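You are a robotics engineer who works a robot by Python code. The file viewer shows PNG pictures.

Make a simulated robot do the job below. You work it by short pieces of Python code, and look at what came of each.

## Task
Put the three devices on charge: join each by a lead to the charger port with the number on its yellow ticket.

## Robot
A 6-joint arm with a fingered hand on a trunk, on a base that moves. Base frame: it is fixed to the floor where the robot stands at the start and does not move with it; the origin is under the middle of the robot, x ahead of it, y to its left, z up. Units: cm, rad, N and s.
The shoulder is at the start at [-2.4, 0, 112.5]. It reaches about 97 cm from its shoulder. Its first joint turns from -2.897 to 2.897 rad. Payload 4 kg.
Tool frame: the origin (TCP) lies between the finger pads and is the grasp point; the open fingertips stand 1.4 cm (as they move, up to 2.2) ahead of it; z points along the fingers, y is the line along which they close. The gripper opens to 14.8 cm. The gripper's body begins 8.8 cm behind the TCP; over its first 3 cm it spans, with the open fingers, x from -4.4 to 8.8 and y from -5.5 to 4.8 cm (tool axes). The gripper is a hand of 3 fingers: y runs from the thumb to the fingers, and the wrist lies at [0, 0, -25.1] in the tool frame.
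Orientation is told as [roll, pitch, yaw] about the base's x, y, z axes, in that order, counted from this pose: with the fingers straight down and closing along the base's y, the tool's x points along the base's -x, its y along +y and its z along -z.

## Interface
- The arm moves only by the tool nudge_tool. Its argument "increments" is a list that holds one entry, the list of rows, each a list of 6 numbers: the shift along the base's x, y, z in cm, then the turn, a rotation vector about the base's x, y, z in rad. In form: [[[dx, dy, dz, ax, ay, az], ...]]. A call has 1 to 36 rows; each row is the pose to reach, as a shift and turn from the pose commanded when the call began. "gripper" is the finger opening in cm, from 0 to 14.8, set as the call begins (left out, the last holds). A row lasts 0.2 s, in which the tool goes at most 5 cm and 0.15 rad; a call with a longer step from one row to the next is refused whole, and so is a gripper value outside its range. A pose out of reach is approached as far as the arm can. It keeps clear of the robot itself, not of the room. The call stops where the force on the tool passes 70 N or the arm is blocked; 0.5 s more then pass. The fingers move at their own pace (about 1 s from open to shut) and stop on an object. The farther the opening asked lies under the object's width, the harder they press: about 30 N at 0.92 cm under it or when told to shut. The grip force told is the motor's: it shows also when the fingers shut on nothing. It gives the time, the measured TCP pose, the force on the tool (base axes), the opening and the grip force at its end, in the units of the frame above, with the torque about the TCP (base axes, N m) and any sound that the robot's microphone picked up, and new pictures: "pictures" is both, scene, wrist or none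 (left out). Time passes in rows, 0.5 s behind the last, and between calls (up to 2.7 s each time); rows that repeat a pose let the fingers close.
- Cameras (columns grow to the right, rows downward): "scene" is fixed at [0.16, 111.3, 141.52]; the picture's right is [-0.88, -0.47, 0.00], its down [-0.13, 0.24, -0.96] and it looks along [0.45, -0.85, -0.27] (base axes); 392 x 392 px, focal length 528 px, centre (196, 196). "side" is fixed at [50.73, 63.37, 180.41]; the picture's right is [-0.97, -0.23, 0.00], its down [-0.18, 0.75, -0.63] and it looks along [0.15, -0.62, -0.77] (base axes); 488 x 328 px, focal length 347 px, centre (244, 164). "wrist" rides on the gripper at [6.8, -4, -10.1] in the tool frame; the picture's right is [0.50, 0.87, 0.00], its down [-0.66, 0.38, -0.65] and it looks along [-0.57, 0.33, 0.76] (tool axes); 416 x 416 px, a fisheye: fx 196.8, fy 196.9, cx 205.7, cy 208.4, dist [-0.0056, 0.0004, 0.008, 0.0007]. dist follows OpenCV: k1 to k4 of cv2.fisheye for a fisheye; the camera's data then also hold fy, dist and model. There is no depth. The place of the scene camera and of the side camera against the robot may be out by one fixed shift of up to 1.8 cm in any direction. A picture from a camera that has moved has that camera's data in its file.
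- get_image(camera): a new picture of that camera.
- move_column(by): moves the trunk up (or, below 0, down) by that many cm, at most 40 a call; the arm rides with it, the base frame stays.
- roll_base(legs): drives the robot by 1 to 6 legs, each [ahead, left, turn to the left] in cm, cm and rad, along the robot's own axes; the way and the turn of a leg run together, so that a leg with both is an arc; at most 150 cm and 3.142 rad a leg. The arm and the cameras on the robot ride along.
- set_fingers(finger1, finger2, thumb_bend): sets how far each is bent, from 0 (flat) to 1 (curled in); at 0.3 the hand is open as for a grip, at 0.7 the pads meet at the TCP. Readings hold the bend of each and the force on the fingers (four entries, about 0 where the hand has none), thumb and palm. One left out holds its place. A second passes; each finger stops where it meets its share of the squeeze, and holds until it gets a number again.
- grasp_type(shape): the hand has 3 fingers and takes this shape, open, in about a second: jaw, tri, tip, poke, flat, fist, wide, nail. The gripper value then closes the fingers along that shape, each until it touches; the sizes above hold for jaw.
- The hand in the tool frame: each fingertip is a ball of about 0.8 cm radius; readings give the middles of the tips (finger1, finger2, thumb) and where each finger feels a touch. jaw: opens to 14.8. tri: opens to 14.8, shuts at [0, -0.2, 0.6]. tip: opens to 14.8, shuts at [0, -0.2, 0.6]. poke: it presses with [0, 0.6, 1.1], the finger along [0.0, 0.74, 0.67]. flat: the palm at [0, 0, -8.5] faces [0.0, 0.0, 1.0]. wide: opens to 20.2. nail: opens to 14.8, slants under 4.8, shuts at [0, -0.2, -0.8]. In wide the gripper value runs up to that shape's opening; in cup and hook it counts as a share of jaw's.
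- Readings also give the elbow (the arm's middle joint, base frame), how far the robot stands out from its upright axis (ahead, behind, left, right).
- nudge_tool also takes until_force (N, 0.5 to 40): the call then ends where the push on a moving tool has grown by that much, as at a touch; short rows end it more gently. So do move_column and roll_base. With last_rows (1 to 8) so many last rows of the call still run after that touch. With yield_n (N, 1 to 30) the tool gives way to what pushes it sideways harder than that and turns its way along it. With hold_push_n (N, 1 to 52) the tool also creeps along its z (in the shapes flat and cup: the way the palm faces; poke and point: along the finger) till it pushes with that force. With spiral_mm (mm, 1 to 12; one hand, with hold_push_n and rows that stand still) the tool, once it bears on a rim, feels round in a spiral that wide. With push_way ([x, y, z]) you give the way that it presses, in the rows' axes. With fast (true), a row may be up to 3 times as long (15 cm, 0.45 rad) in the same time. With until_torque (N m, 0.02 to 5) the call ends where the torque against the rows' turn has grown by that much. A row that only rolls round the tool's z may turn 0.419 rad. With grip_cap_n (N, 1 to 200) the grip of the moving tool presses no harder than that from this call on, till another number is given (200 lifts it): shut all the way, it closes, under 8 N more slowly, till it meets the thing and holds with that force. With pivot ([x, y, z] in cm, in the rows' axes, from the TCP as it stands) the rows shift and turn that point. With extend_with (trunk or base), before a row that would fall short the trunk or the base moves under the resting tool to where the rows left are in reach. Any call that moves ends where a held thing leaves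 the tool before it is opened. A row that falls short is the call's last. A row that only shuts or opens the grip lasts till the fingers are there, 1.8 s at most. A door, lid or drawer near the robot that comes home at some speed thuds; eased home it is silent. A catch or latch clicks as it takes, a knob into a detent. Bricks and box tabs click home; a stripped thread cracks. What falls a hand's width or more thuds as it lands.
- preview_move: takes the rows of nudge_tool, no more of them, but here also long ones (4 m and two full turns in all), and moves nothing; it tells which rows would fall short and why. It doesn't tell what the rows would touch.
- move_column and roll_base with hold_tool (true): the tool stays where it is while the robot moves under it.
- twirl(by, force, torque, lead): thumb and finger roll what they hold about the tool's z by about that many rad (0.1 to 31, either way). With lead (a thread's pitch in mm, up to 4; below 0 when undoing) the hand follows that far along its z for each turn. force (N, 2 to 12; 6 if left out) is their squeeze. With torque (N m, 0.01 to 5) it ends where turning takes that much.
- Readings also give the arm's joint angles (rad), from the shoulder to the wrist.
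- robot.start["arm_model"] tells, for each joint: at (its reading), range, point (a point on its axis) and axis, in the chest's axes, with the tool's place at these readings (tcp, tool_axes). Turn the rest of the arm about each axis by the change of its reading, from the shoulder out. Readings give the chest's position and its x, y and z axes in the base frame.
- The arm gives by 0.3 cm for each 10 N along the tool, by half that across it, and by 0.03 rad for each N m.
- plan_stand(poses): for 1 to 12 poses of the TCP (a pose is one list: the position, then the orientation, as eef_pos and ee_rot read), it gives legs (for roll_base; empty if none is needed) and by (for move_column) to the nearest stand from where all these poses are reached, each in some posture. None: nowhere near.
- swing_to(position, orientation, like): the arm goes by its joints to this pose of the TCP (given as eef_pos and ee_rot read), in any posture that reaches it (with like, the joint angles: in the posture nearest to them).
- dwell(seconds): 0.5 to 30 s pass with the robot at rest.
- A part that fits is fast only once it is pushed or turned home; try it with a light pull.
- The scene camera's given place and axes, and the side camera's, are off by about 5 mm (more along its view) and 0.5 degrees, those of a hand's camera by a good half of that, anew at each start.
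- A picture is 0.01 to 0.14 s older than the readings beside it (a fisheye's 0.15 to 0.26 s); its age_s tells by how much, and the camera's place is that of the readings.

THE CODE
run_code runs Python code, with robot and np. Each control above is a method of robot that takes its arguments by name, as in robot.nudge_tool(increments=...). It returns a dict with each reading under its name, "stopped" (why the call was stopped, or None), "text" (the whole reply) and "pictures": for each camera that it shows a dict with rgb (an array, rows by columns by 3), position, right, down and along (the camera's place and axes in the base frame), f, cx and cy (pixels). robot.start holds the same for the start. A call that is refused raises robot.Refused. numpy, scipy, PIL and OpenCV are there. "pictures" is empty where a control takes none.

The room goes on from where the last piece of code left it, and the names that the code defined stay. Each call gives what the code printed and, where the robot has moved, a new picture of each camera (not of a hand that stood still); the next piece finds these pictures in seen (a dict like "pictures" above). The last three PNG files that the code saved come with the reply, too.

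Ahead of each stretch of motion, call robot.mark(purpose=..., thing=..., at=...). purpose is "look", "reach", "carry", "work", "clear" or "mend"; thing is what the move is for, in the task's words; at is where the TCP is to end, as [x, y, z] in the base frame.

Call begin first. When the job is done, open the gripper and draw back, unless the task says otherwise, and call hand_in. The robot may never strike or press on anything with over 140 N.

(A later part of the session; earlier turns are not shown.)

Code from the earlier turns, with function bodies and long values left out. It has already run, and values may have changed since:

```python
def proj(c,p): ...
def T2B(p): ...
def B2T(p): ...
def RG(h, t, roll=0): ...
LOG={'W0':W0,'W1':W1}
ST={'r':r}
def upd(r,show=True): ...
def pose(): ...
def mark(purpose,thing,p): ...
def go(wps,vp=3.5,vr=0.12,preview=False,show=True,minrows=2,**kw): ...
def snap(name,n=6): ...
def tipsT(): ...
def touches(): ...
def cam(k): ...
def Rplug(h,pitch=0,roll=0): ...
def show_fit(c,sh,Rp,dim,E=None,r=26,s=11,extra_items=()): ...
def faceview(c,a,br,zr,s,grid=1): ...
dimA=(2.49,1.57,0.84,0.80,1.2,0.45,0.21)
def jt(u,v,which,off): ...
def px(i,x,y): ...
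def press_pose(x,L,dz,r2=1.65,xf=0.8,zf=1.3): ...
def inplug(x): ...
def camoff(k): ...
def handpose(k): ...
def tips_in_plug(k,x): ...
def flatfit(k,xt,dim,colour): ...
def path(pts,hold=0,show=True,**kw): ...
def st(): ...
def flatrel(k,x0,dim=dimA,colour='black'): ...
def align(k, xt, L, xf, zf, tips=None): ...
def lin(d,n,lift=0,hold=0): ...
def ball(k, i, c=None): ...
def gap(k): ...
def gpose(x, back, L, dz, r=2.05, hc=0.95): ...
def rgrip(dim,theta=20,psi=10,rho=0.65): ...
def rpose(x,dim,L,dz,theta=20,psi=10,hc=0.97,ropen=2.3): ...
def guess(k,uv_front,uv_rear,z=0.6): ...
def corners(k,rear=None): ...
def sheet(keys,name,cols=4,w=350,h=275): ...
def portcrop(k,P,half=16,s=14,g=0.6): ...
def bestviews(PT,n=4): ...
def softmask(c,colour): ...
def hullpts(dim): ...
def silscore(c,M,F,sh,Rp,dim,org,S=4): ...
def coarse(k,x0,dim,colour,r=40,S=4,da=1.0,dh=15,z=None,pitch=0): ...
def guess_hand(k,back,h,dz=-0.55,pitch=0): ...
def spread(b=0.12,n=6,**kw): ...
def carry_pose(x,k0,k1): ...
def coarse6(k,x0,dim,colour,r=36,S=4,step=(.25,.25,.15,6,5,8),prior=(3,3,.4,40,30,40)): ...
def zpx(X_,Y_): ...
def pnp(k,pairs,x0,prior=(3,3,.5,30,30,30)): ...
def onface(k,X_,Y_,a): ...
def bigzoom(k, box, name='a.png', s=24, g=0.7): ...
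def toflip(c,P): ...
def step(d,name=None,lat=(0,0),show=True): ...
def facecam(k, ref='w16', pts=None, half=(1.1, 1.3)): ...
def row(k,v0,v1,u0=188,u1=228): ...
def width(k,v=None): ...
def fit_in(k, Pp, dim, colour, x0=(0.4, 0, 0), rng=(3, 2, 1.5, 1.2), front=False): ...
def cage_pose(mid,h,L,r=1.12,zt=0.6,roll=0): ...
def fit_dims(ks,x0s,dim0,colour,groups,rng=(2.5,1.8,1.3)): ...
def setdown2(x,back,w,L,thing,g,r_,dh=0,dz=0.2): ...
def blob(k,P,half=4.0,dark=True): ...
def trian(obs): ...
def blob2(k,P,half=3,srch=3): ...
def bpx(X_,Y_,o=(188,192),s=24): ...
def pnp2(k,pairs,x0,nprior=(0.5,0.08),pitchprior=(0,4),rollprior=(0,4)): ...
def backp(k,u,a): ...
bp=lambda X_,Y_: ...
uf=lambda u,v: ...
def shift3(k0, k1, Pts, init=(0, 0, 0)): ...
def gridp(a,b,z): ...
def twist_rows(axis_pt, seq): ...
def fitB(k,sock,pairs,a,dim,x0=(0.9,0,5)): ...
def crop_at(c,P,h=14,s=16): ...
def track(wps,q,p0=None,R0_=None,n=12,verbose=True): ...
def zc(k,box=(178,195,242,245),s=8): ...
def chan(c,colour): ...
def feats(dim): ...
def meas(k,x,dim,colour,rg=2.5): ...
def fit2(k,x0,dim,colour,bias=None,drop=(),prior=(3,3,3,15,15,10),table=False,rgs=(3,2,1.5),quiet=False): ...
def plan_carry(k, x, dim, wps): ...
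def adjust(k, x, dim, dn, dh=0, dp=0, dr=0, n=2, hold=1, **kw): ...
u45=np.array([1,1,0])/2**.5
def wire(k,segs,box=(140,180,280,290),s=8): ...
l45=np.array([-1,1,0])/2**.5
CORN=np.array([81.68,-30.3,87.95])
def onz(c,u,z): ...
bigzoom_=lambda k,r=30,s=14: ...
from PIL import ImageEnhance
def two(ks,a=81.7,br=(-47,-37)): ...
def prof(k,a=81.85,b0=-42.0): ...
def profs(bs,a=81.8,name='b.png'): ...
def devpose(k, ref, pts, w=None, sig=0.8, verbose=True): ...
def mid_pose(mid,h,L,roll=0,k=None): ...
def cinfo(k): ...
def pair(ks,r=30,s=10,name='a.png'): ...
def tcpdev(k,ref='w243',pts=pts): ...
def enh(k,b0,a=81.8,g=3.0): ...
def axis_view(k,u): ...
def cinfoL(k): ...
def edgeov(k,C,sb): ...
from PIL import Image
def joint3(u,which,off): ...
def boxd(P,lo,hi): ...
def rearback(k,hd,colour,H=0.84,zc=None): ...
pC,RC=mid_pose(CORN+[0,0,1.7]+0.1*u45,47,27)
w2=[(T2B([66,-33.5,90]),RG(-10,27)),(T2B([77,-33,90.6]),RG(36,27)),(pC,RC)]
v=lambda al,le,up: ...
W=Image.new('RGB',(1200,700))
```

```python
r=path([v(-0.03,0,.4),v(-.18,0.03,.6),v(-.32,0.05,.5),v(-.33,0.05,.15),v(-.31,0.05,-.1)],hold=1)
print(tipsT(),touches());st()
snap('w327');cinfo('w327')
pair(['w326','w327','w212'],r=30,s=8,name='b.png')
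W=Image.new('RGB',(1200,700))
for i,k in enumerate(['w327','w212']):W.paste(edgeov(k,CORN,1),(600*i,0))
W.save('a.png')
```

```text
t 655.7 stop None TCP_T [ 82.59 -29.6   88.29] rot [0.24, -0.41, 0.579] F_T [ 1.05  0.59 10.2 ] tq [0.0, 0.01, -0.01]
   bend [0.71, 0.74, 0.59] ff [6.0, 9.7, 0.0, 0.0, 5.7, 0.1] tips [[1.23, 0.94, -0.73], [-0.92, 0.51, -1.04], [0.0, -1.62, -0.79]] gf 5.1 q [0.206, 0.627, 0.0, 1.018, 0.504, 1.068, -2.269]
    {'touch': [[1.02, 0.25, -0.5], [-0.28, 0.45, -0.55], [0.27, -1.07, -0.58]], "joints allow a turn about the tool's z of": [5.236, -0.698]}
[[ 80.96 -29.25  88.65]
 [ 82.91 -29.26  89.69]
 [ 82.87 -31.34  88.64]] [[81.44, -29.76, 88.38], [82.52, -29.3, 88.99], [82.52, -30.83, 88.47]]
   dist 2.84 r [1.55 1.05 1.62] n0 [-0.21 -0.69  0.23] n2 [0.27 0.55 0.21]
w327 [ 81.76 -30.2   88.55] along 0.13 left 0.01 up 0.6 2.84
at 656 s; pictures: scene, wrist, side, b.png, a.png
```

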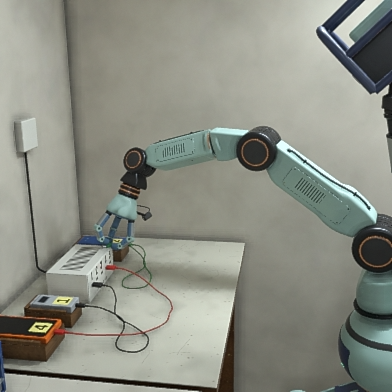

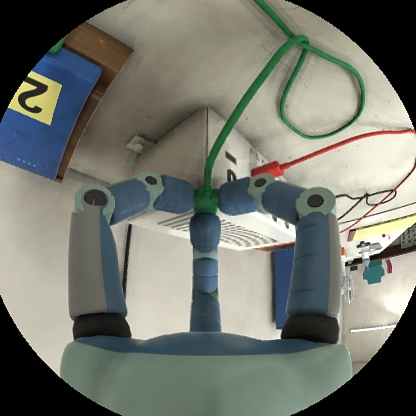

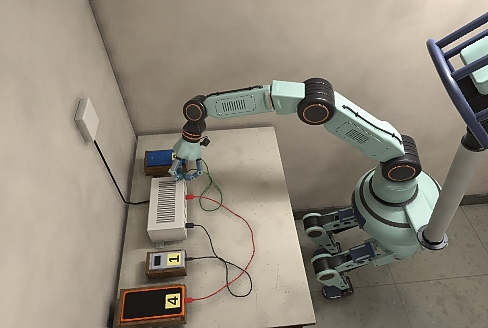

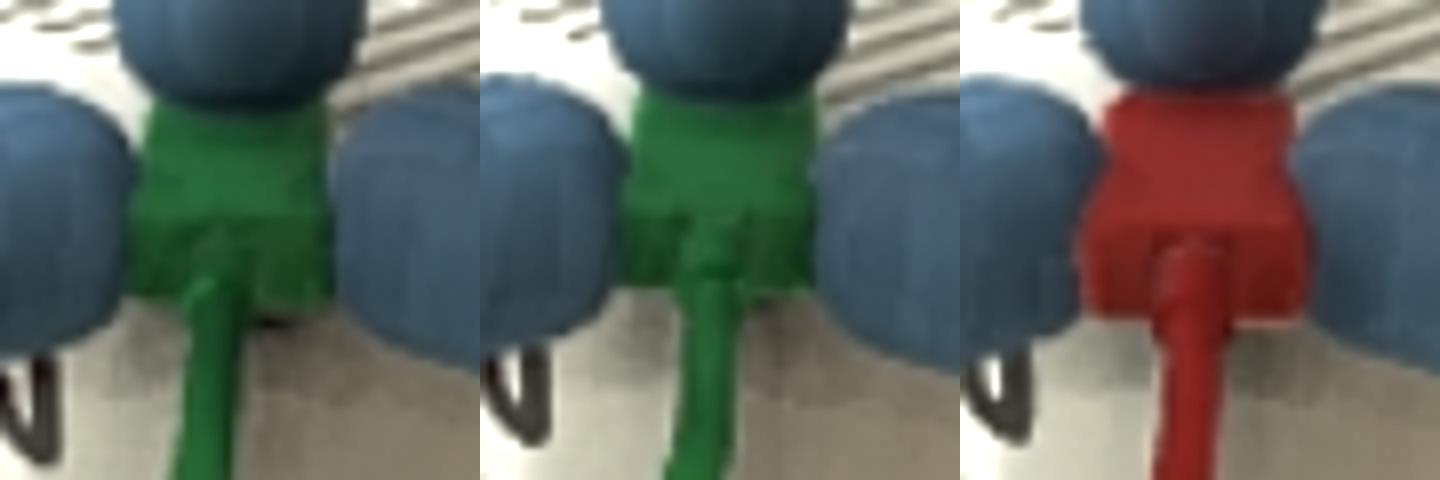

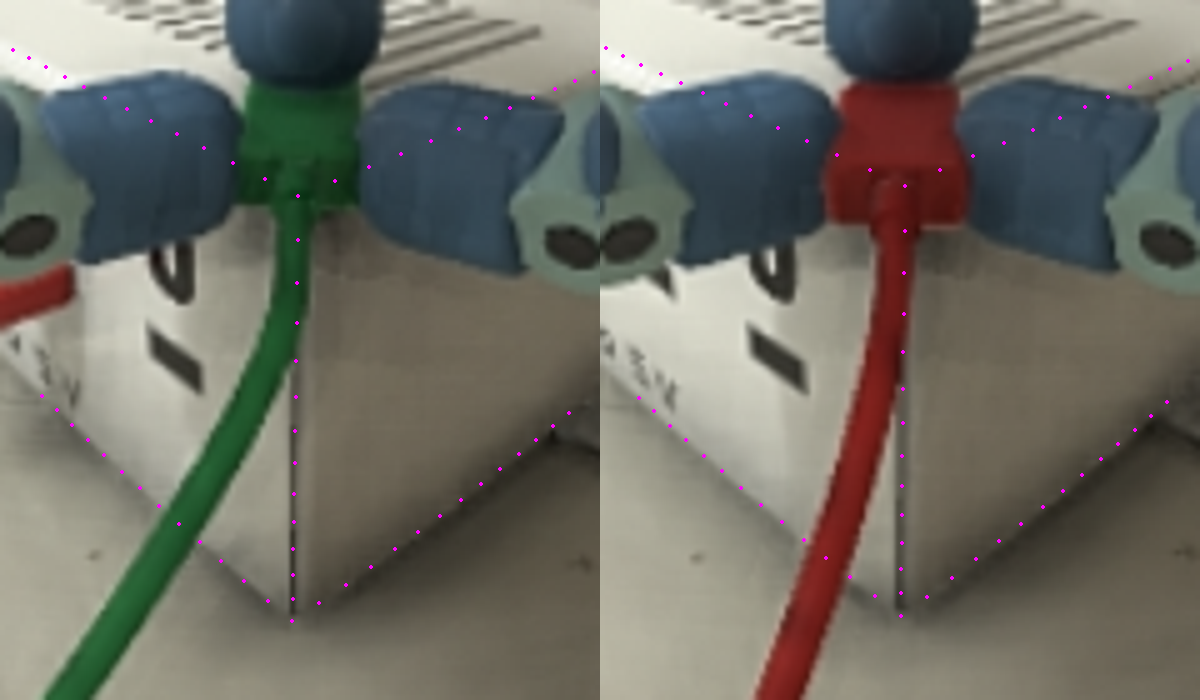

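```python
mark('carry','green lead, big plug to charger port 2',T2B([78.5,-16.85,84.0]))
r=path([v(0,0,.1),v(0,0,.35),v(-.05,0,.8),v(-.2,0,1.2)],grip_cap_n=14)
print(tipsT(),touches());st()
snap('w328');cinfo('w328')
pair(['w327','w328','w213'],r=30,s=8,name='b.png')
```

```text
t 657.0 stop None TCP_T [ 82.51 -29.6   88.87] rot [0.24, -0.406, 0.58] F_T [0.54 0.34 0.3 ] tq [0.0, -0.03, -0.03]
   bend [0.71, 0.74, 0.59] ff [7.8, 2.6, 0.1, 0.0, 7.6, 0.1] tips [[1.26, 0.74, -0.81], [-0.83, 0.52, -0.99], [0.0, -1.59, -0.9]] gf 4.2 q [0.208, 0.621, 0.0, 1.007, 0.497, 1.087, -2.258]
    {'touch': [[0.99, 0.32, -0.54], [-0.29, 0.27, -0.32], [0.32, -1.15, -0.48]], "joints allow a turn about the tool's z of": [5.236, -0.698]}
[[ 80.89 -29.47  89.26]
 [ 82.76 -29.26  90.19]
 [ 82.75 -31.35  89.33]] [[81.35, -29.7, 89.03], [82.58, -29.39, 89.33], [82.45, -30.89, 88.92]]
   dist 2.65 r [1.46 0.98 1.59] n0 [-0.27 -0.42  0.27] n2 [0.32 0.44 0.42]
w328 [ 81.6  -30.38  89.29] along -0.11 left -0.0 up 1.34 2.65
at 657 s; pictures: scene, wrist, side, b.png
```

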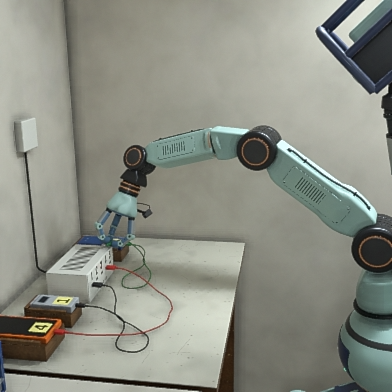

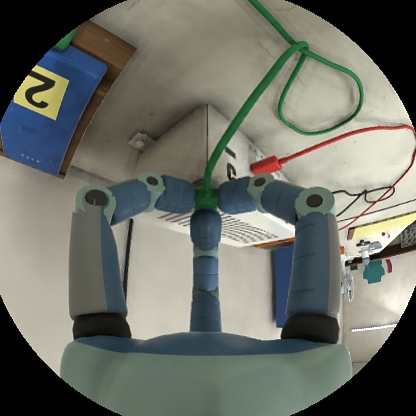

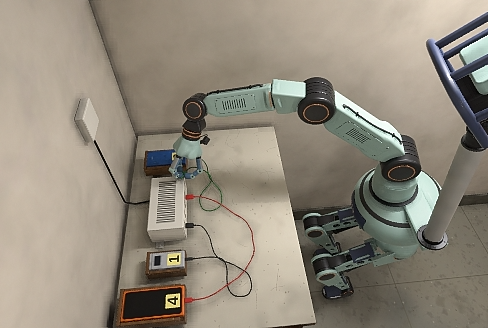

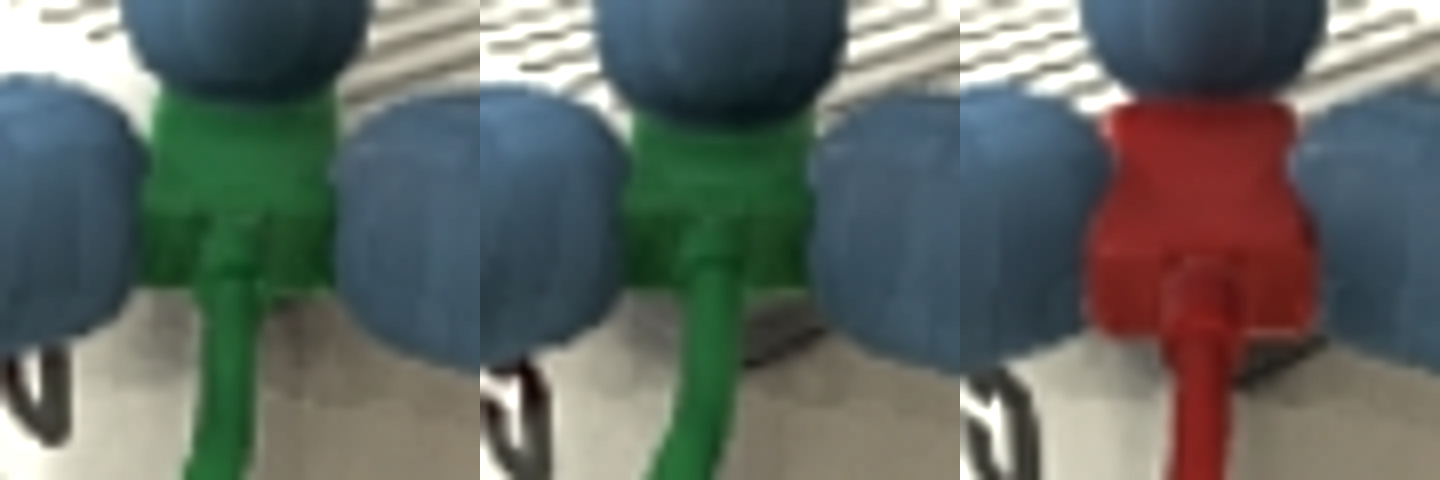

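```python
r=upd(robot.set_fingers(finger2=0.0));st()
if np.hypot(*r['fingertips'][1][:2])<10.7 and r['finger forces'][0]>3:
    r=upd(robot.set_fingers(finger2=0.0));st()
print(tipsT(),touches())
snap('w329');cinfo('w329')
pair(['w328','w329','w215'],r=30,s=8,name='b.png')
```

```text
t 658.3 stop None TCP_T [ 82.51 -29.59  88.85] rot [0.24, -0.406, 0.58] F_T [-0.39 -1.13 -0.7 ] tq [0.01, -0.01, 0.03]
   bend [0.71, 0.54, 0.59] ff [5.9, 0.0, 0.0, 0.0, 6.0, 0.0] tips [[1.34, 0.83, -0.92], [-3.43, 1.97, 0.02], [0.01, -1.5, -0.94]] gf 5.9 q [0.208, 0.621, 0.0, 1.007, 0.497, 1.087, -2.258]
    {'mean force': [0.3, 0.05, -0.2], 'touch': [[0.99, 0.26, -0.84], None, [0.34, -1.09, -0.75]]}
   dist 2.68 r [1.58 3.96 1.5 ] n0 [-0.35 -0.57  0.08] n2 [0.33 0.41 0.19]
t 659.6 stop None TCP_T [ 82.51 -29.59  88.85] rot [0.24, -0.406, 0.58] F_T [0.54 0.03 0.1 ] tq [0.03, 0.0, 0.0]
   bend [0.71, 0.33, 0.59] ff [6.9, 0.0, 0.0, 0.1, 6.4, 0.1] tips [[1.33, 0.93, -0.84], [-6.81, 3.83, -0.02], [0.01, -1.5, -0.94]] gf 6.4 q [0.208, 0.621, 0.0, 1.007, 0.497, 1.087, -2.258]
    {'mean force': [0.06, -0.02, -0.29], 'touch': [[1.0, 0.38, -0.69], None, [0.34, -1.09, -0.93]]}
   dist 2.77 r [1.62 7.81 1.5 ] n0 [-0.33 -0.55  0.15] n2 [0.33 0.41 0.01]
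[[ 80.76 -29.31  89.28]
 [ 87.31 -24.55  92.39]
 [ 82.7  -31.28  89.36]] [[81.28, -29.69, 89.15], None, [82.27, -30.97, 89.31]]
w329 [ 81.51 -30.26  89.32] along -0.09 left 0.15 up 1.37 2.77
at 660 s; pictures: scene, wrist, side, b.png
```

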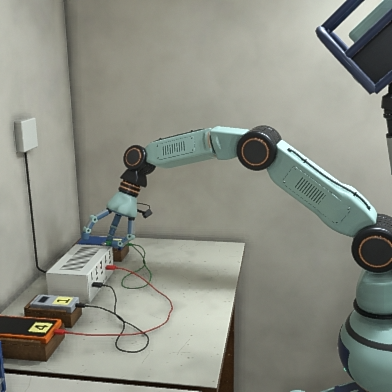

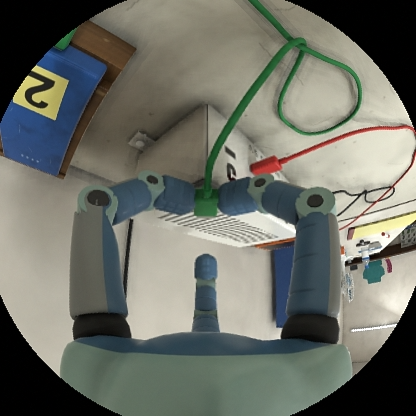

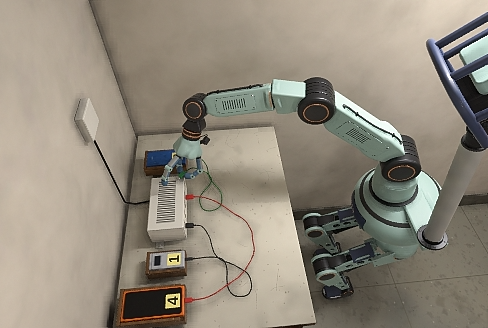

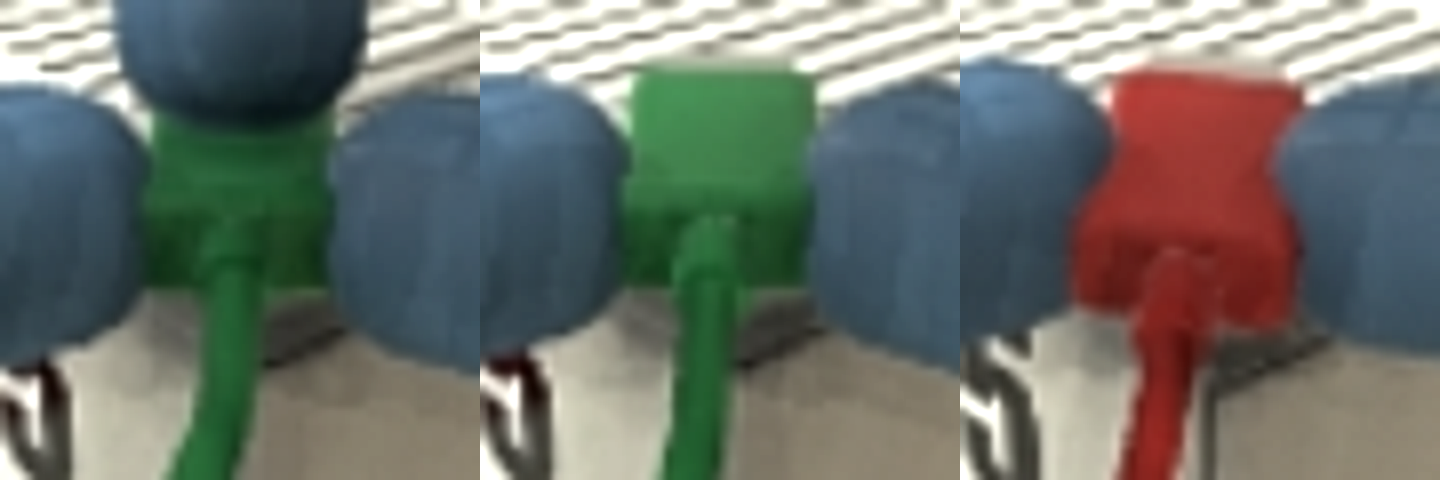

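```python
r=upd(robot.set_fingers(finger2=0.0));st()
print(tipsT(),touches())
snap('w330',10);cinfo('w330')
pair(['w329','w330','w215'],r=30,s=8,name='b.png')
g=guess_hand('w330',2.05,45,dz=-0.2,pitch=0)
xh,im,nose=fit2('w330',g,dimA,'green',prior=(0.25,0.25,0.25,15,15,10))
im.save('a.png');print(tips_in_plug('w330',xh))
```

```text
t 660.8 stop None TCP_T [ 82.51 -29.59  88.85] rot [0.24, -0.406, 0.58] F_T [-0.63  0.64 -0.5 ] tq [0.0, -0.01, -0.02]
   bend [0.71, 0.21, 1.0] ff [7.1, 0.0, 0.0, 0.1, 6.3, 0.0] tips [[1.27, 0.87, -0.82], [-8.08, 4.6, -0.41], [-0.04, -1.57, -0.92]] gf 7.0 q [0.208, 0.621, 0.0, 1.007, 0.497, 1.087, -2.258]
    {'mean force': [-0.09, -0.13, -0.52], 'touch': [[1.02, 0.43, -0.74], None, [0.33, -0.98, -0.88]]}
   dist 2.77 r [1.54 9.3  1.57] n0 [-0.25 -0.44  0.08] n2 [0.37 0.59 0.04]
[[ 80.84 -29.34  89.27]
 [ 88.07 -23.68  93.41]
 [ 82.77 -31.32  89.34]] [[81.23, -29.67, 89.2], None, [82.26, -30.85, 89.29]]
w330 [ 81.59 -30.3   89.31] along -0.07 left 0.07 up 1.36 2.77
w330 sh [ 83.77 -27.95  88.58] hpr [45.45  3.63 -2.14] sd [0.32 0.34 0.16 2.12 2.2  2.49] nose [ 84.33 -27.38  88.64]
   res {'rl': -5.1, 'rr': -2.5, 'bl': -1.5, 'br': 1.0, 'tl': 4.2, 'tr': -3.3, 'sl': 0.2, 'sr': -0.3, 'fl': 0.9, 'fr': 0.7}
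[[-3.13  1.26  0.94]
 [ 6.23 -0.06  4.44]
 [-3.17 -1.51  0.9 ]]
at 661 s; pictures: scene, wrist, side, b.png, a.png
```

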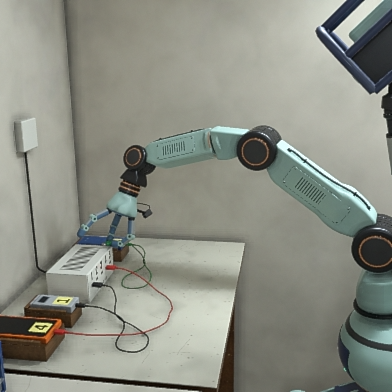

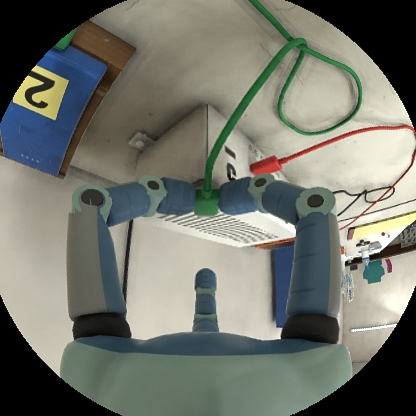

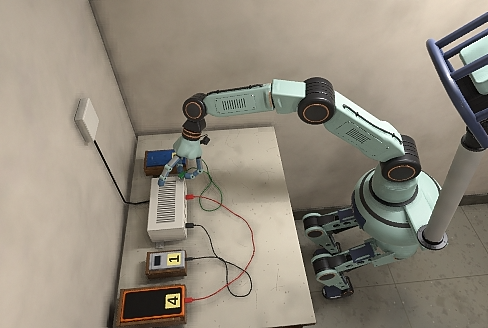

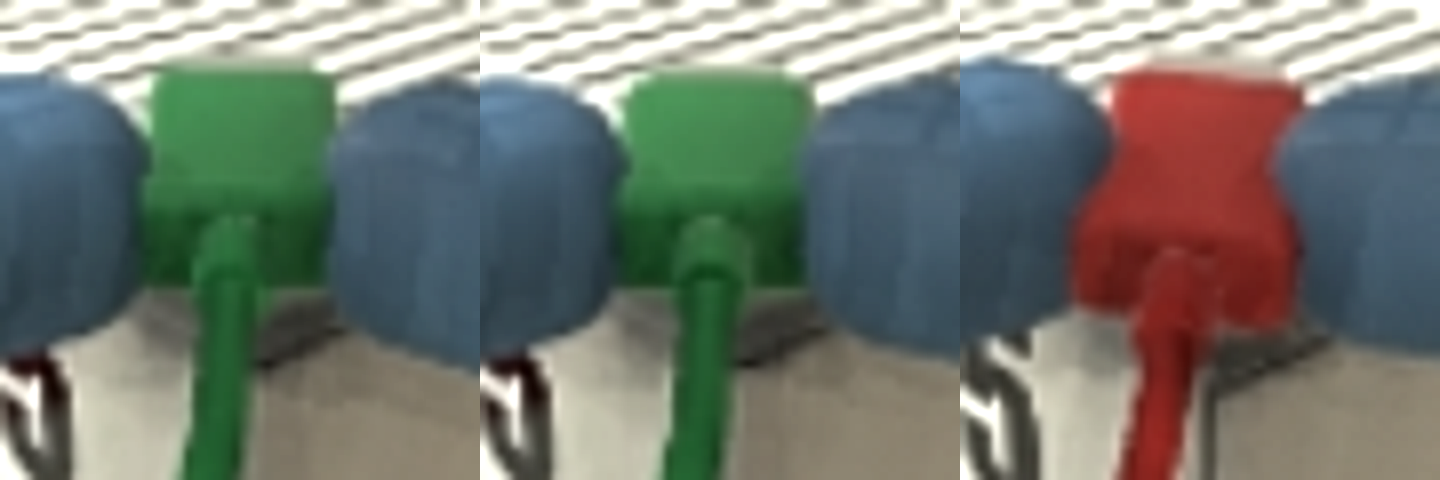

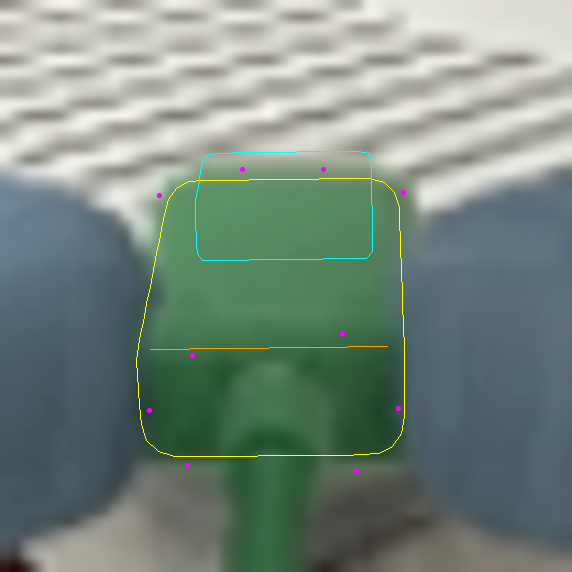

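```python
r=upd(robot.set_fingers(finger2=0.0));st()
print(tipsT(),touches())
snap('w331',10);cinfo('w331')
pair(['w330','w331','w215'],r=30,s=8,name='b.png')
```

```text
t 661.6 stop None TCP_T [ 82.51 -29.59  88.84] rot [0.24, -0.406, 0.58] F_T [ 0.79 -0.48 -0.4 ] tq [0.0, 0.01, -0.03]
   bend [0.71, 0.15, 0.99] ff [7.2, 0.0, 0.0, 0.0, 6.2, 0.0] tips [[1.27, 0.87, -0.82], [-8.63, 5.05, -0.66], [-0.04, -1.57, -0.92]] gf 6.6 q [0.208, 0.621, 0.0, 1.007, 0.497, 1.087, -2.258]
    {'mean force': [-0.02, 0.02, -0.22], 'touch': [[0.88, 0.41, -0.61], None, [0.29, -0.88, -0.89]]}
   dist 2.77 r [ 1.54 10.    1.57] n0 [-0.39 -0.46  0.21] n2 [0.33 0.69 0.03]
[[ 80.84 -29.34  89.26]
 [ 88.33 -23.22  93.94]
 [ 82.77 -31.32  89.33]] [[81.4, -29.61, 89.13], None, [82.26, -30.75, 89.33]]
w331 [ 81.59 -30.3   89.31] along -0.07 left 0.07 up 1.36 2.77
at 662 s; pictures: scene, wrist, side, b.png
```

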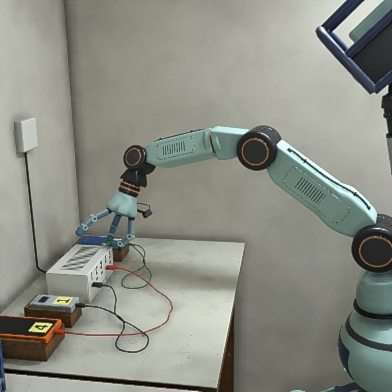

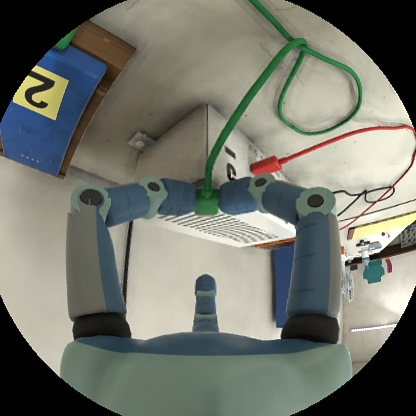

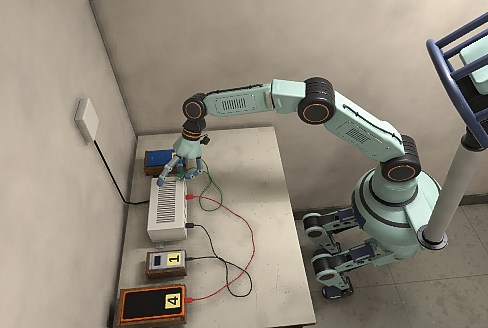

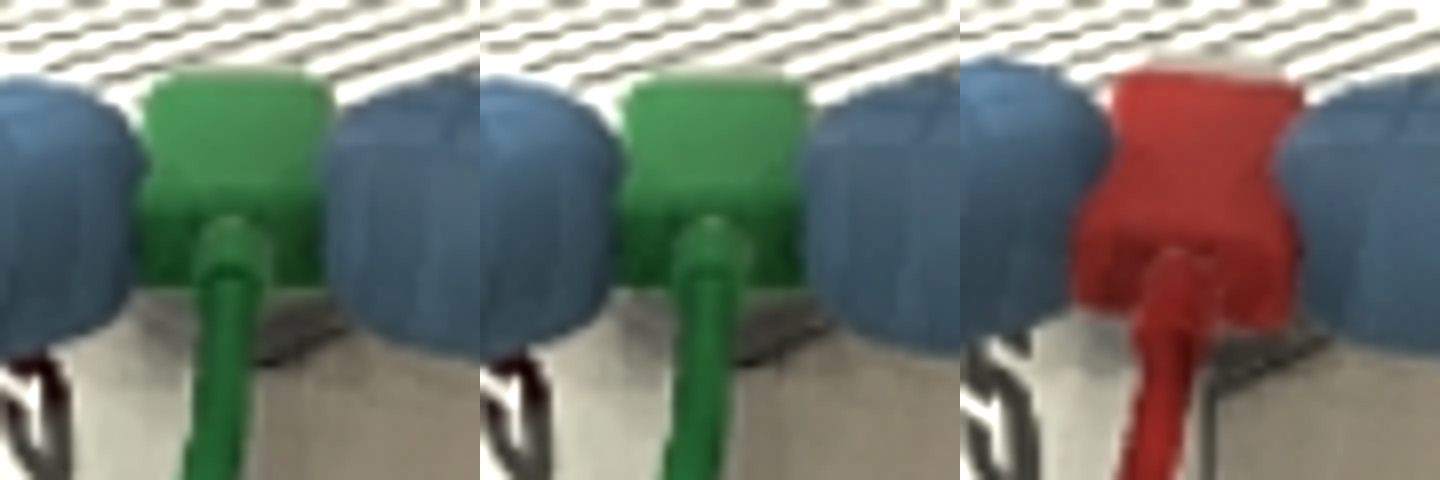

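```python
def vedge(k,us,v0,v1,kind):
    im=LOG[k]['rgb'].astype(float);out=[]
    f={'lum':im.mean(2),'chr':im[...,1]-(im[...,0]+im[...,2])/2,'rb':(im[...,0]+im[...,2])/2}[kind]
    for u in us:
        pr=f[v0:v1,u-1:u+2].mean(1);g=np.abs(np.gradient(pr));i=np.argmax(g[1:-1])+1
        dv=(g[i-1]-g[i+1])/(2*(g[i-1]-2*g[i]+g[i+1]));out.append((u,round(v0+i+dv,2)))
    return out
for k,vb,vs in [('w320',(179,188),(206,214)),('w322',(179,188),(206,214)),('w323',(179,188),(206,214)),('w327',(184,193),(211,218)),('w331',(184,193),(211,218)),('w215',(180,189),(211,219))]:
    print(k,'bottom',vedge(k,[197,199,213,215],*vb,'rb'),'shoulder',vedge(k,[198,200,203,206,209,212,214],*vs,'rb'))
def edges_model(k,back,dz,pitch,hd):
    p,R=handpose(k);t=p+LOG[k]['tips']@R.T;m=(t[0]+t[2])/2;Rp=Rplug(hd,pitch);sh=m+Rp@np.array([back,0,dz])
    return proj(cam(k),sh+np.array([[-2.49,0,-.42],[0,0,.42],[0.8,0,.225],[-2.49,0,.42]])@Rp.T)[:,1].round(2)
print('w320',edges_model('w320',2.0,-0.48,0,-177))
for back in (2.0,2.2):
  for dz in (-0.15,-0.25,-0.35):
    print(back,dz,[ (pi,edges_model('w331',back,dz,pi,45).tolist()) for pi in (-2,0,2,4)])
```

```text
w320 bottom [(197, np.float64(182.16)), (199, np.float64(181.93)), (213, np.float64(182.41)), (215, np.float64(183.07))] shoulder [(198, np.float64(211.53)), (200, np.float64(211.64)), (203, np.float64(211.6)), (206, np.float64(211.49)), (209, np.float64(211.35)), (212, np.float64(209.65)), (214, np.float64(208.93))]
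w322 bottom [(197, np.float64(182.43)), (199, np.float64(182.74)), (213, np.float64(183.5)), (215, np.float64(183.46))] shoulder [(198, np.float64(211.2)), (200, np.float64(210.1)), (203, np.float64(212.53)), (206, np.float64(212.48)), (209, np.float64(208.7)), (212, np.float64(209.85)), (214, np.float64(212.22))]
w323 bottom [(197, np.float64(182.13)), (199, np.float64(182.17)), (213, np.float64(183.22)), (215, np.float64(183.32))] shoulder [(198, np.float64(210.23)), (200, np.float64(209.79)), (203, np.float64(209.1)), (206, np.float64(209.13)), (209, np.float64(212.44)), (212, np.float64(210.16)), (214, np.float64(212.31))]
w327 bottom [(197, np.float64(188.45)), (199, np.float64(188.83)), (213, np.float64(188.53)), (215, np.float64(188.42))] shoulder [(198, np.float64(209.58)), (200, np.float64(208.86)), (203, np.float64(210.76)), (206, np.float64(211.1)), (209, np.float64(214.64)), (212, np.float64(215.07)), (214, np.float64(210.61))]
w331 bottom [(197, np.float64(188.7)), (199, np.float64(188.56)), (213, np.float64(188.57)), (215, np.float64(188.5))] shoulder [(198, np.float64(214.64)), (200, np.float64(214.51)), (203, np.float64(214.52)), (206, np.float64(216.36)), (209, np.float64(214.88)), (212, np.float64(214.56)), (214, np.float64(213.94))]
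w215 bottom [(197, np.float64(182.7)), (199, np.float64(181.99)), (213, np.float64(186.04)), (215, np.float64(185.3))] shoulder [(198, np.float64(214.31)), (200, np.float64(214.4)), (203, np.float64(215.1)), (206, np.float64(215.32)), (209, np.float64(215.58)), (212, np.float64(215.97)), (214, np.float64(215.74))]
w320 [180.25 209.46 210.99 193.27]
2.0 -0.15 [(-2, [189.18, 216.21, 216.98, 202.76]), (0, [189.07, 217.14, 218.26, 202.41]), (2, [188.97, 218.06, 219.53, 202.06]), (4, [188.89, 218.97, 220.79, 201.72])]
2.0 -0.25 [(-2, [187.62, 214.8, 215.65, 201.1]), (0, [187.54, 215.75, 216.94, 200.78]), (2, [187.47, 216.68, 218.22, 200.46]), (4, [187.43, 217.61, 219.49, 200.14])]
2.0 -0.35 [(-2, [186.07, 213.41, 214.34, 199.45]), (0, [186.02, 214.36, 215.64, 199.16]), (2, [185.99, 215.31, 216.93, 198.86]), (4, [185.98, 216.25, 218.21, 198.58])]
2.2 -0.15 [(-2, [190.65, 217.09, 217.79, 204.05]), (0, [190.64, 218.1, 219.15, 203.82]), (2, [190.65, 219.11, 220.5, 203.59]), (4, [190.67, 220.11, 221.83, 203.36])]
2.2 -0.25 [(-2, [189.1, 215.7, 216.49, 202.41]), (0, [189.13, 216.73, 217.85, 202.21]), (2, [189.16, 217.75, 219.21, 202.0]), (4, [189.22, 218.76, 220.55, 201.8])]
2.2 -0.35 [(-2, [187.57, 214.32, 215.18, 200.79]), (0, [187.62, 215.36, 216.56, 200.61]), (2, [187.69, 216.39, 217.93, 200.43]), (4, [187.78, 217.41, 219.28, 200.25])]
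at 662 s; pictures: none, as the robot has not moved
```

```python
def inhand(k,back,dz,lat,hd,pitch=0,roll=0):
    p,R=handpose(k);t=p+LOG[k]['tips']@R.T;m=(t[0]+t[2])/2;Rp=Rplug(hd,pitch,roll)
    return np.r_[B2T(m+Rp@np.array([back,lat,dz])),hd,pitch,roll]
xh=inhand('w331',2.12,-0.3,0.0,47)
show_fit(cam('w331'),T2B(xh[:3]),Rplug(*xh[3:]),dimA,np.zeros((0,3))).save('a.png')
print(xh)
wps,p0,R0h=plan_carry('w331',xh,dimA,[([81.2,-22.5,89.6],20,0,0),([80.2,-17.3,87.2],2,0,0),([80.6,-16.85,84.25],0,0.5,0)])
pn,Rn=pose()
wps=[(p+(pn-p0)*0.5,R) for p,R in wps]
for p,R in wps:print(B2T(p),B2T(p+np.array(ST['r']['fingertips'])@R.T).round(2).tolist())
track(wps,np.array(ST['r']['joint angles']))
go(wps,vp=2.0,vr=0.09,preview=True)
```

```text
[ 83.03 -28.75  89.01  47.     0.     0.  ]
[ 79.53 -23.17  89.44] [[78.15, -22.19, 89.86], [87.61, -20.15, 94.53], [78.98, -24.84, 89.93]]
[ 78.41 -17.39  87.04] [[77.41, -16.03, 87.46], [87.03, -17.02, 92.13], [77.38, -18.8, 87.53]]
[ 78.81 -16.88  84.07] [[77.85, -15.48, 84.49], [87.4, -16.8, 89.24], [77.72, -18.25, 84.55]]
[ 79.5 -23.2  89.4] [ 0.03  0.4   1.39  0.26  0.71 -1.59] err 0.00 min|q5| 0.71 max step 0.07
[ 78.4 -17.4  87. ] [-0.15  0.39  1.48 -0.15  0.59 -0.84] err 0.00 min|q5| 0.59 max step 0.07
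[ 78.8 -16.9  84.1] [-0.17  0.44  1.5  -0.22  0.53 -0.73] err 0.00 min|q5| 0.53 max step 0.01
13 every row is in reach
fingertips at the last pose, as now bent (base frame): [[78.6, 10.7, 84.5], [88.0, 12.5, 89.2], [79.4, 8.1, 84.6]]
at 662 s; pictures: scene, wrist, side, a.png
```

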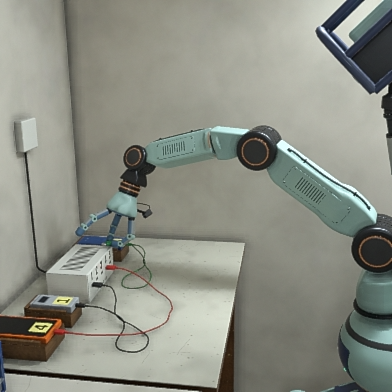

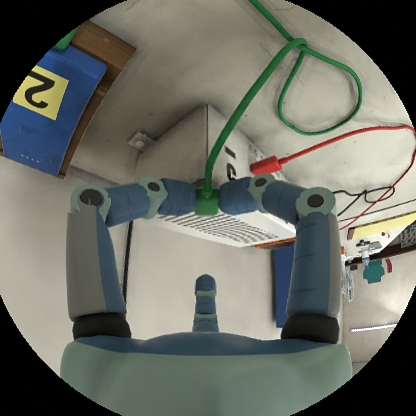

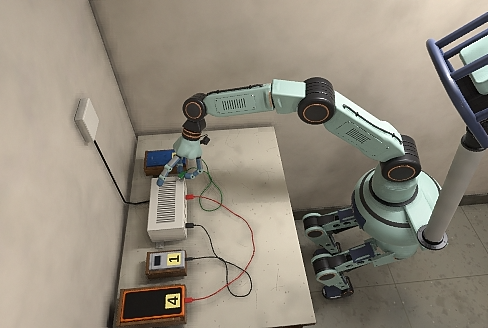

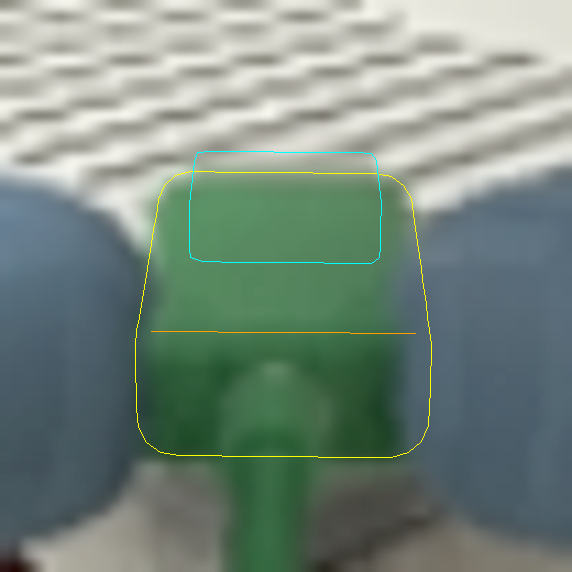

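```python
mark('carry','green lead, big plug to charger port 2',wps[-1][0])
r=go(wps,vp=2.0,vr=0.09,until_force=None) if False else go(wps,vp=2.0,vr=0.09)
print(tipsT(),touches());st()
snap('w332',10)
x2=carry_pose(xh,'w331','w332');print(x2)
pair(['w331','w332','w216'],r=30,s=8,name='b.png')
W=Image.new('RGB',(1600,800))
W.paste(faceview(cam('w332'),81.66,(-18.85,-14.85),(82.5,86.5),200,grid=0.5),(0,0))
W.paste(faceview(cam('w216'),81.66,(-26.05,-22.05),(82.5,86.5),200,grid=0.5),(800,0))
ImageEnhance.Brightness(W).enhance(1.4).save('a.png')
```

```text
t 664.7 stop None TCP_T [ 78.69 -17.    84.11] rot [0.251, -0.405, -0.241] F_T [ 0.4  -0.67  0.2 ] tq [-0.04, 0.02, 0.02]
   bend [0.71, 0.15, 0.57] ff [6.6, 0.0, 0.1, 0.0, 6.2, 0.0] tips [[1.27, 0.87, -0.82], [-8.63, 5.05, -0.66], [-0.04, -1.57, -0.92]] gf 6.1 q [-0.161, 0.431, 0.0, 1.504, -0.195, 0.531, -0.759]
    {'touch': [[1.03, 0.41, -0.72], None, [0.31, -0.99, -0.91]], "joints allow a turn about the tool's z of": [3.665, -2.269]}
[[ 77.72 -15.62  84.54]
 [ 87.29 -16.93  89.25]
 [ 77.61 -18.39  84.59]] [[77.75, -16.14, 84.44], None, [77.6, -17.71, 84.57]]
   dist 2.77 r [ 1.54 10.    1.57] n0 [-0.24 -0.46  0.1 ] n2 [0.35 0.58 0.01]
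[ 79.67 -16.83  84.28   0.13   0.28   0.45]
at 665 s; pictures: scene, wrist, side, b.png, a.png
```

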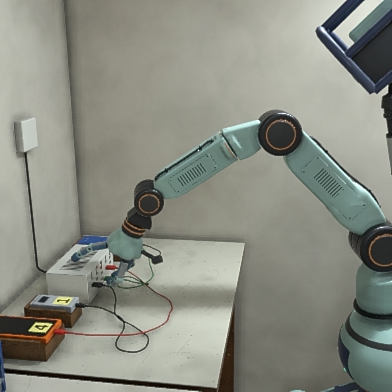

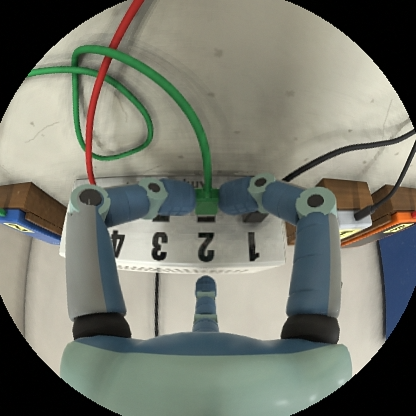

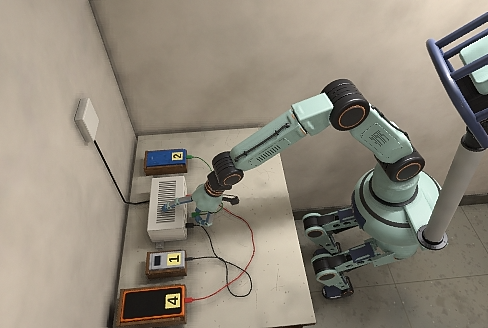

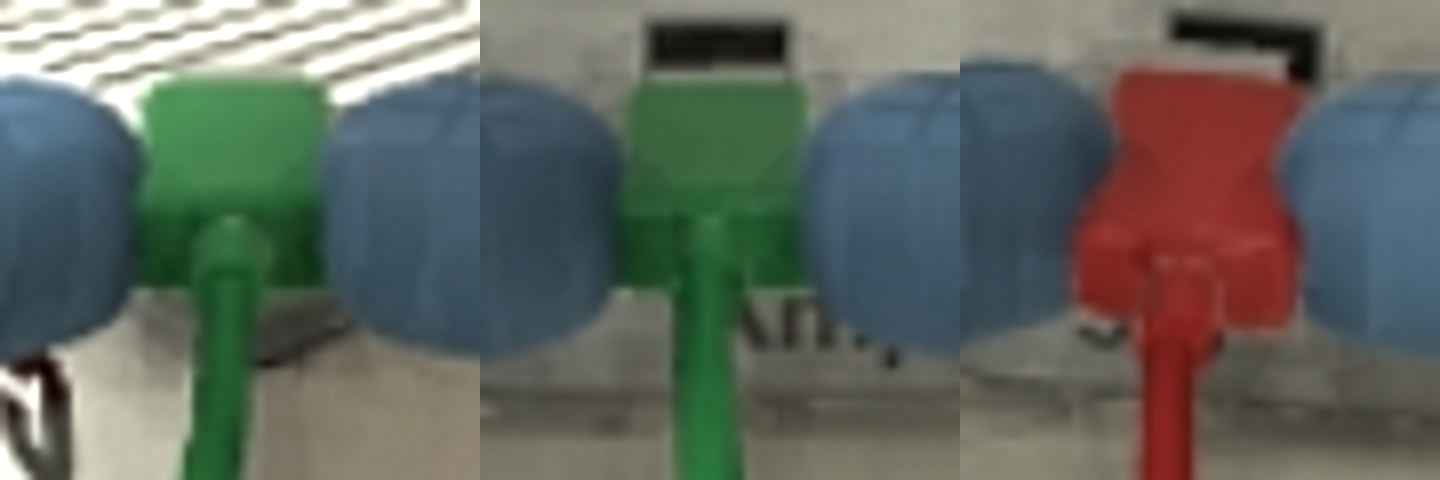

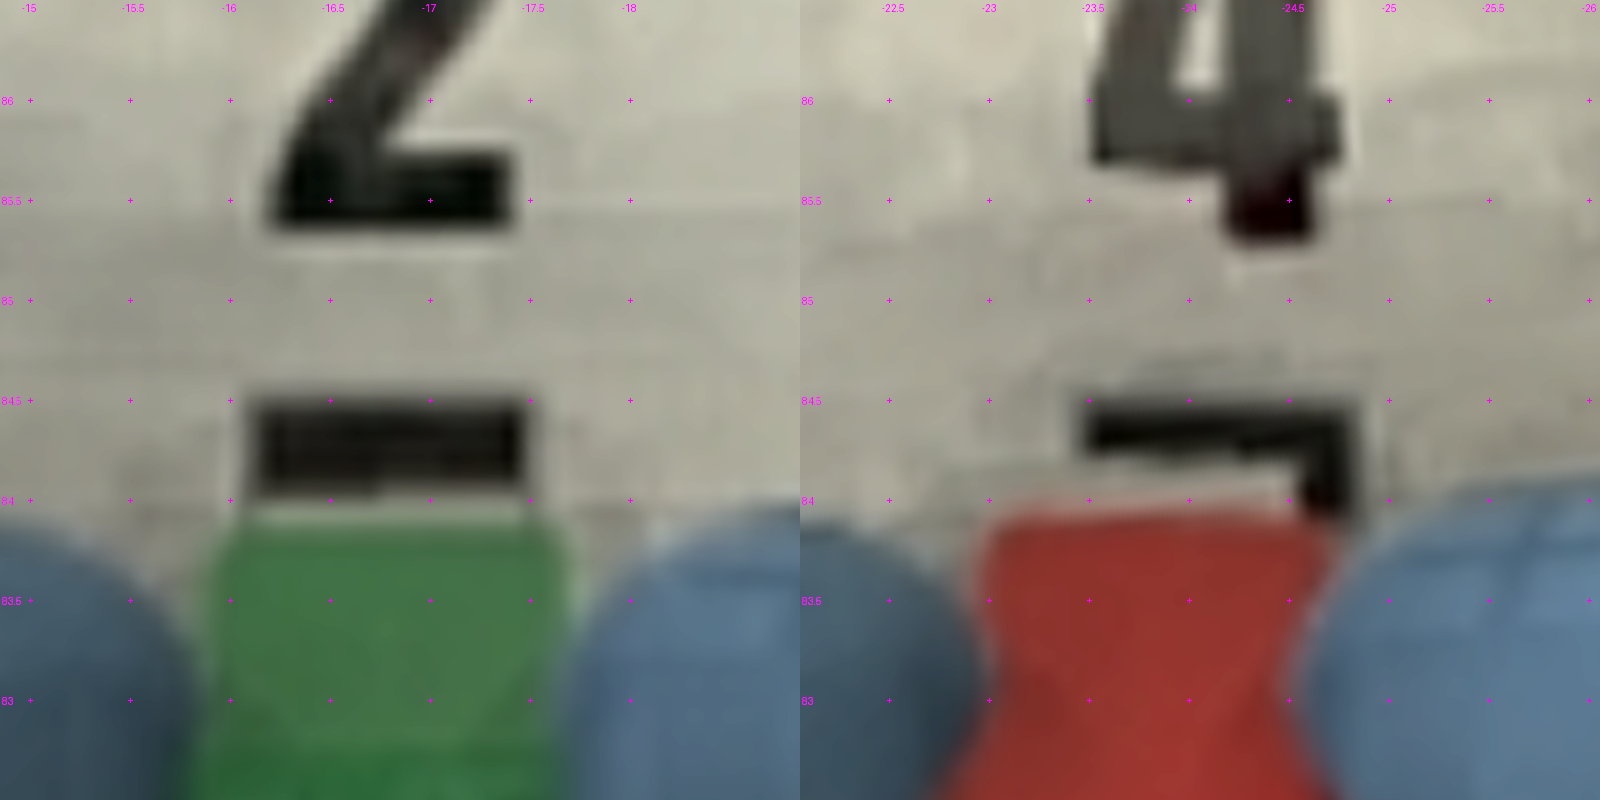

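```python
mark('work','green lead, big plug into charger port 2',pose()[0]+T2B([1.6,0,0]))
print(B2T(cam('w332')['position']))
r=step(0.92,'w333',lat=(-0.01,0.0))
print(tipsT(),touches())
x3=carry_pose(xh,'w331','w333');print(x3,B2T(cam('w333')['position']))
pair(['w332','w333','w217'],r=30,s=8,name='b.png')
W=Image.new('RGB',(1600,800))
W.paste(faceview(cam('w333'),81.66,(-18.85,-14.85),(82.5,86.5),200,grid=0.5),(0,0))
W.paste(faceview(cam('w217'),81.66,(-26.05,-22.05),(82.5,86.5),200,grid=0.5),(800,0))
ImageEnhance.Brightness(W).enhance(1.4).save('a.png')
```

```text
[ 66.93 -16.91  89.2 ]
t 665.3 None TCP [ 79.53 -17.02  84.04] F [-0.96 -0.94  0.  ] mean [-0.96 -0.94  0.  ] ff [6.6, 0.0, 0.0, 0.0, 6.3, 0.0] [1.27, 0.87, -0.82] [-0.04, -1.57, -0.92] []
[[ 78.56 -15.63  84.47]
 [ 88.14 -16.95  89.17]
 [ 78.45 -18.4   84.52]] [[78.61, -16.09, 84.26], None, [78.4, -17.73, 84.52]]
[ 80.59 -16.92  84.25   0.2    0.35   0.39] [ 67.85 -17.02  89.15]
at 665 s; pictures: scene, wrist, side, b.png, a.png
```

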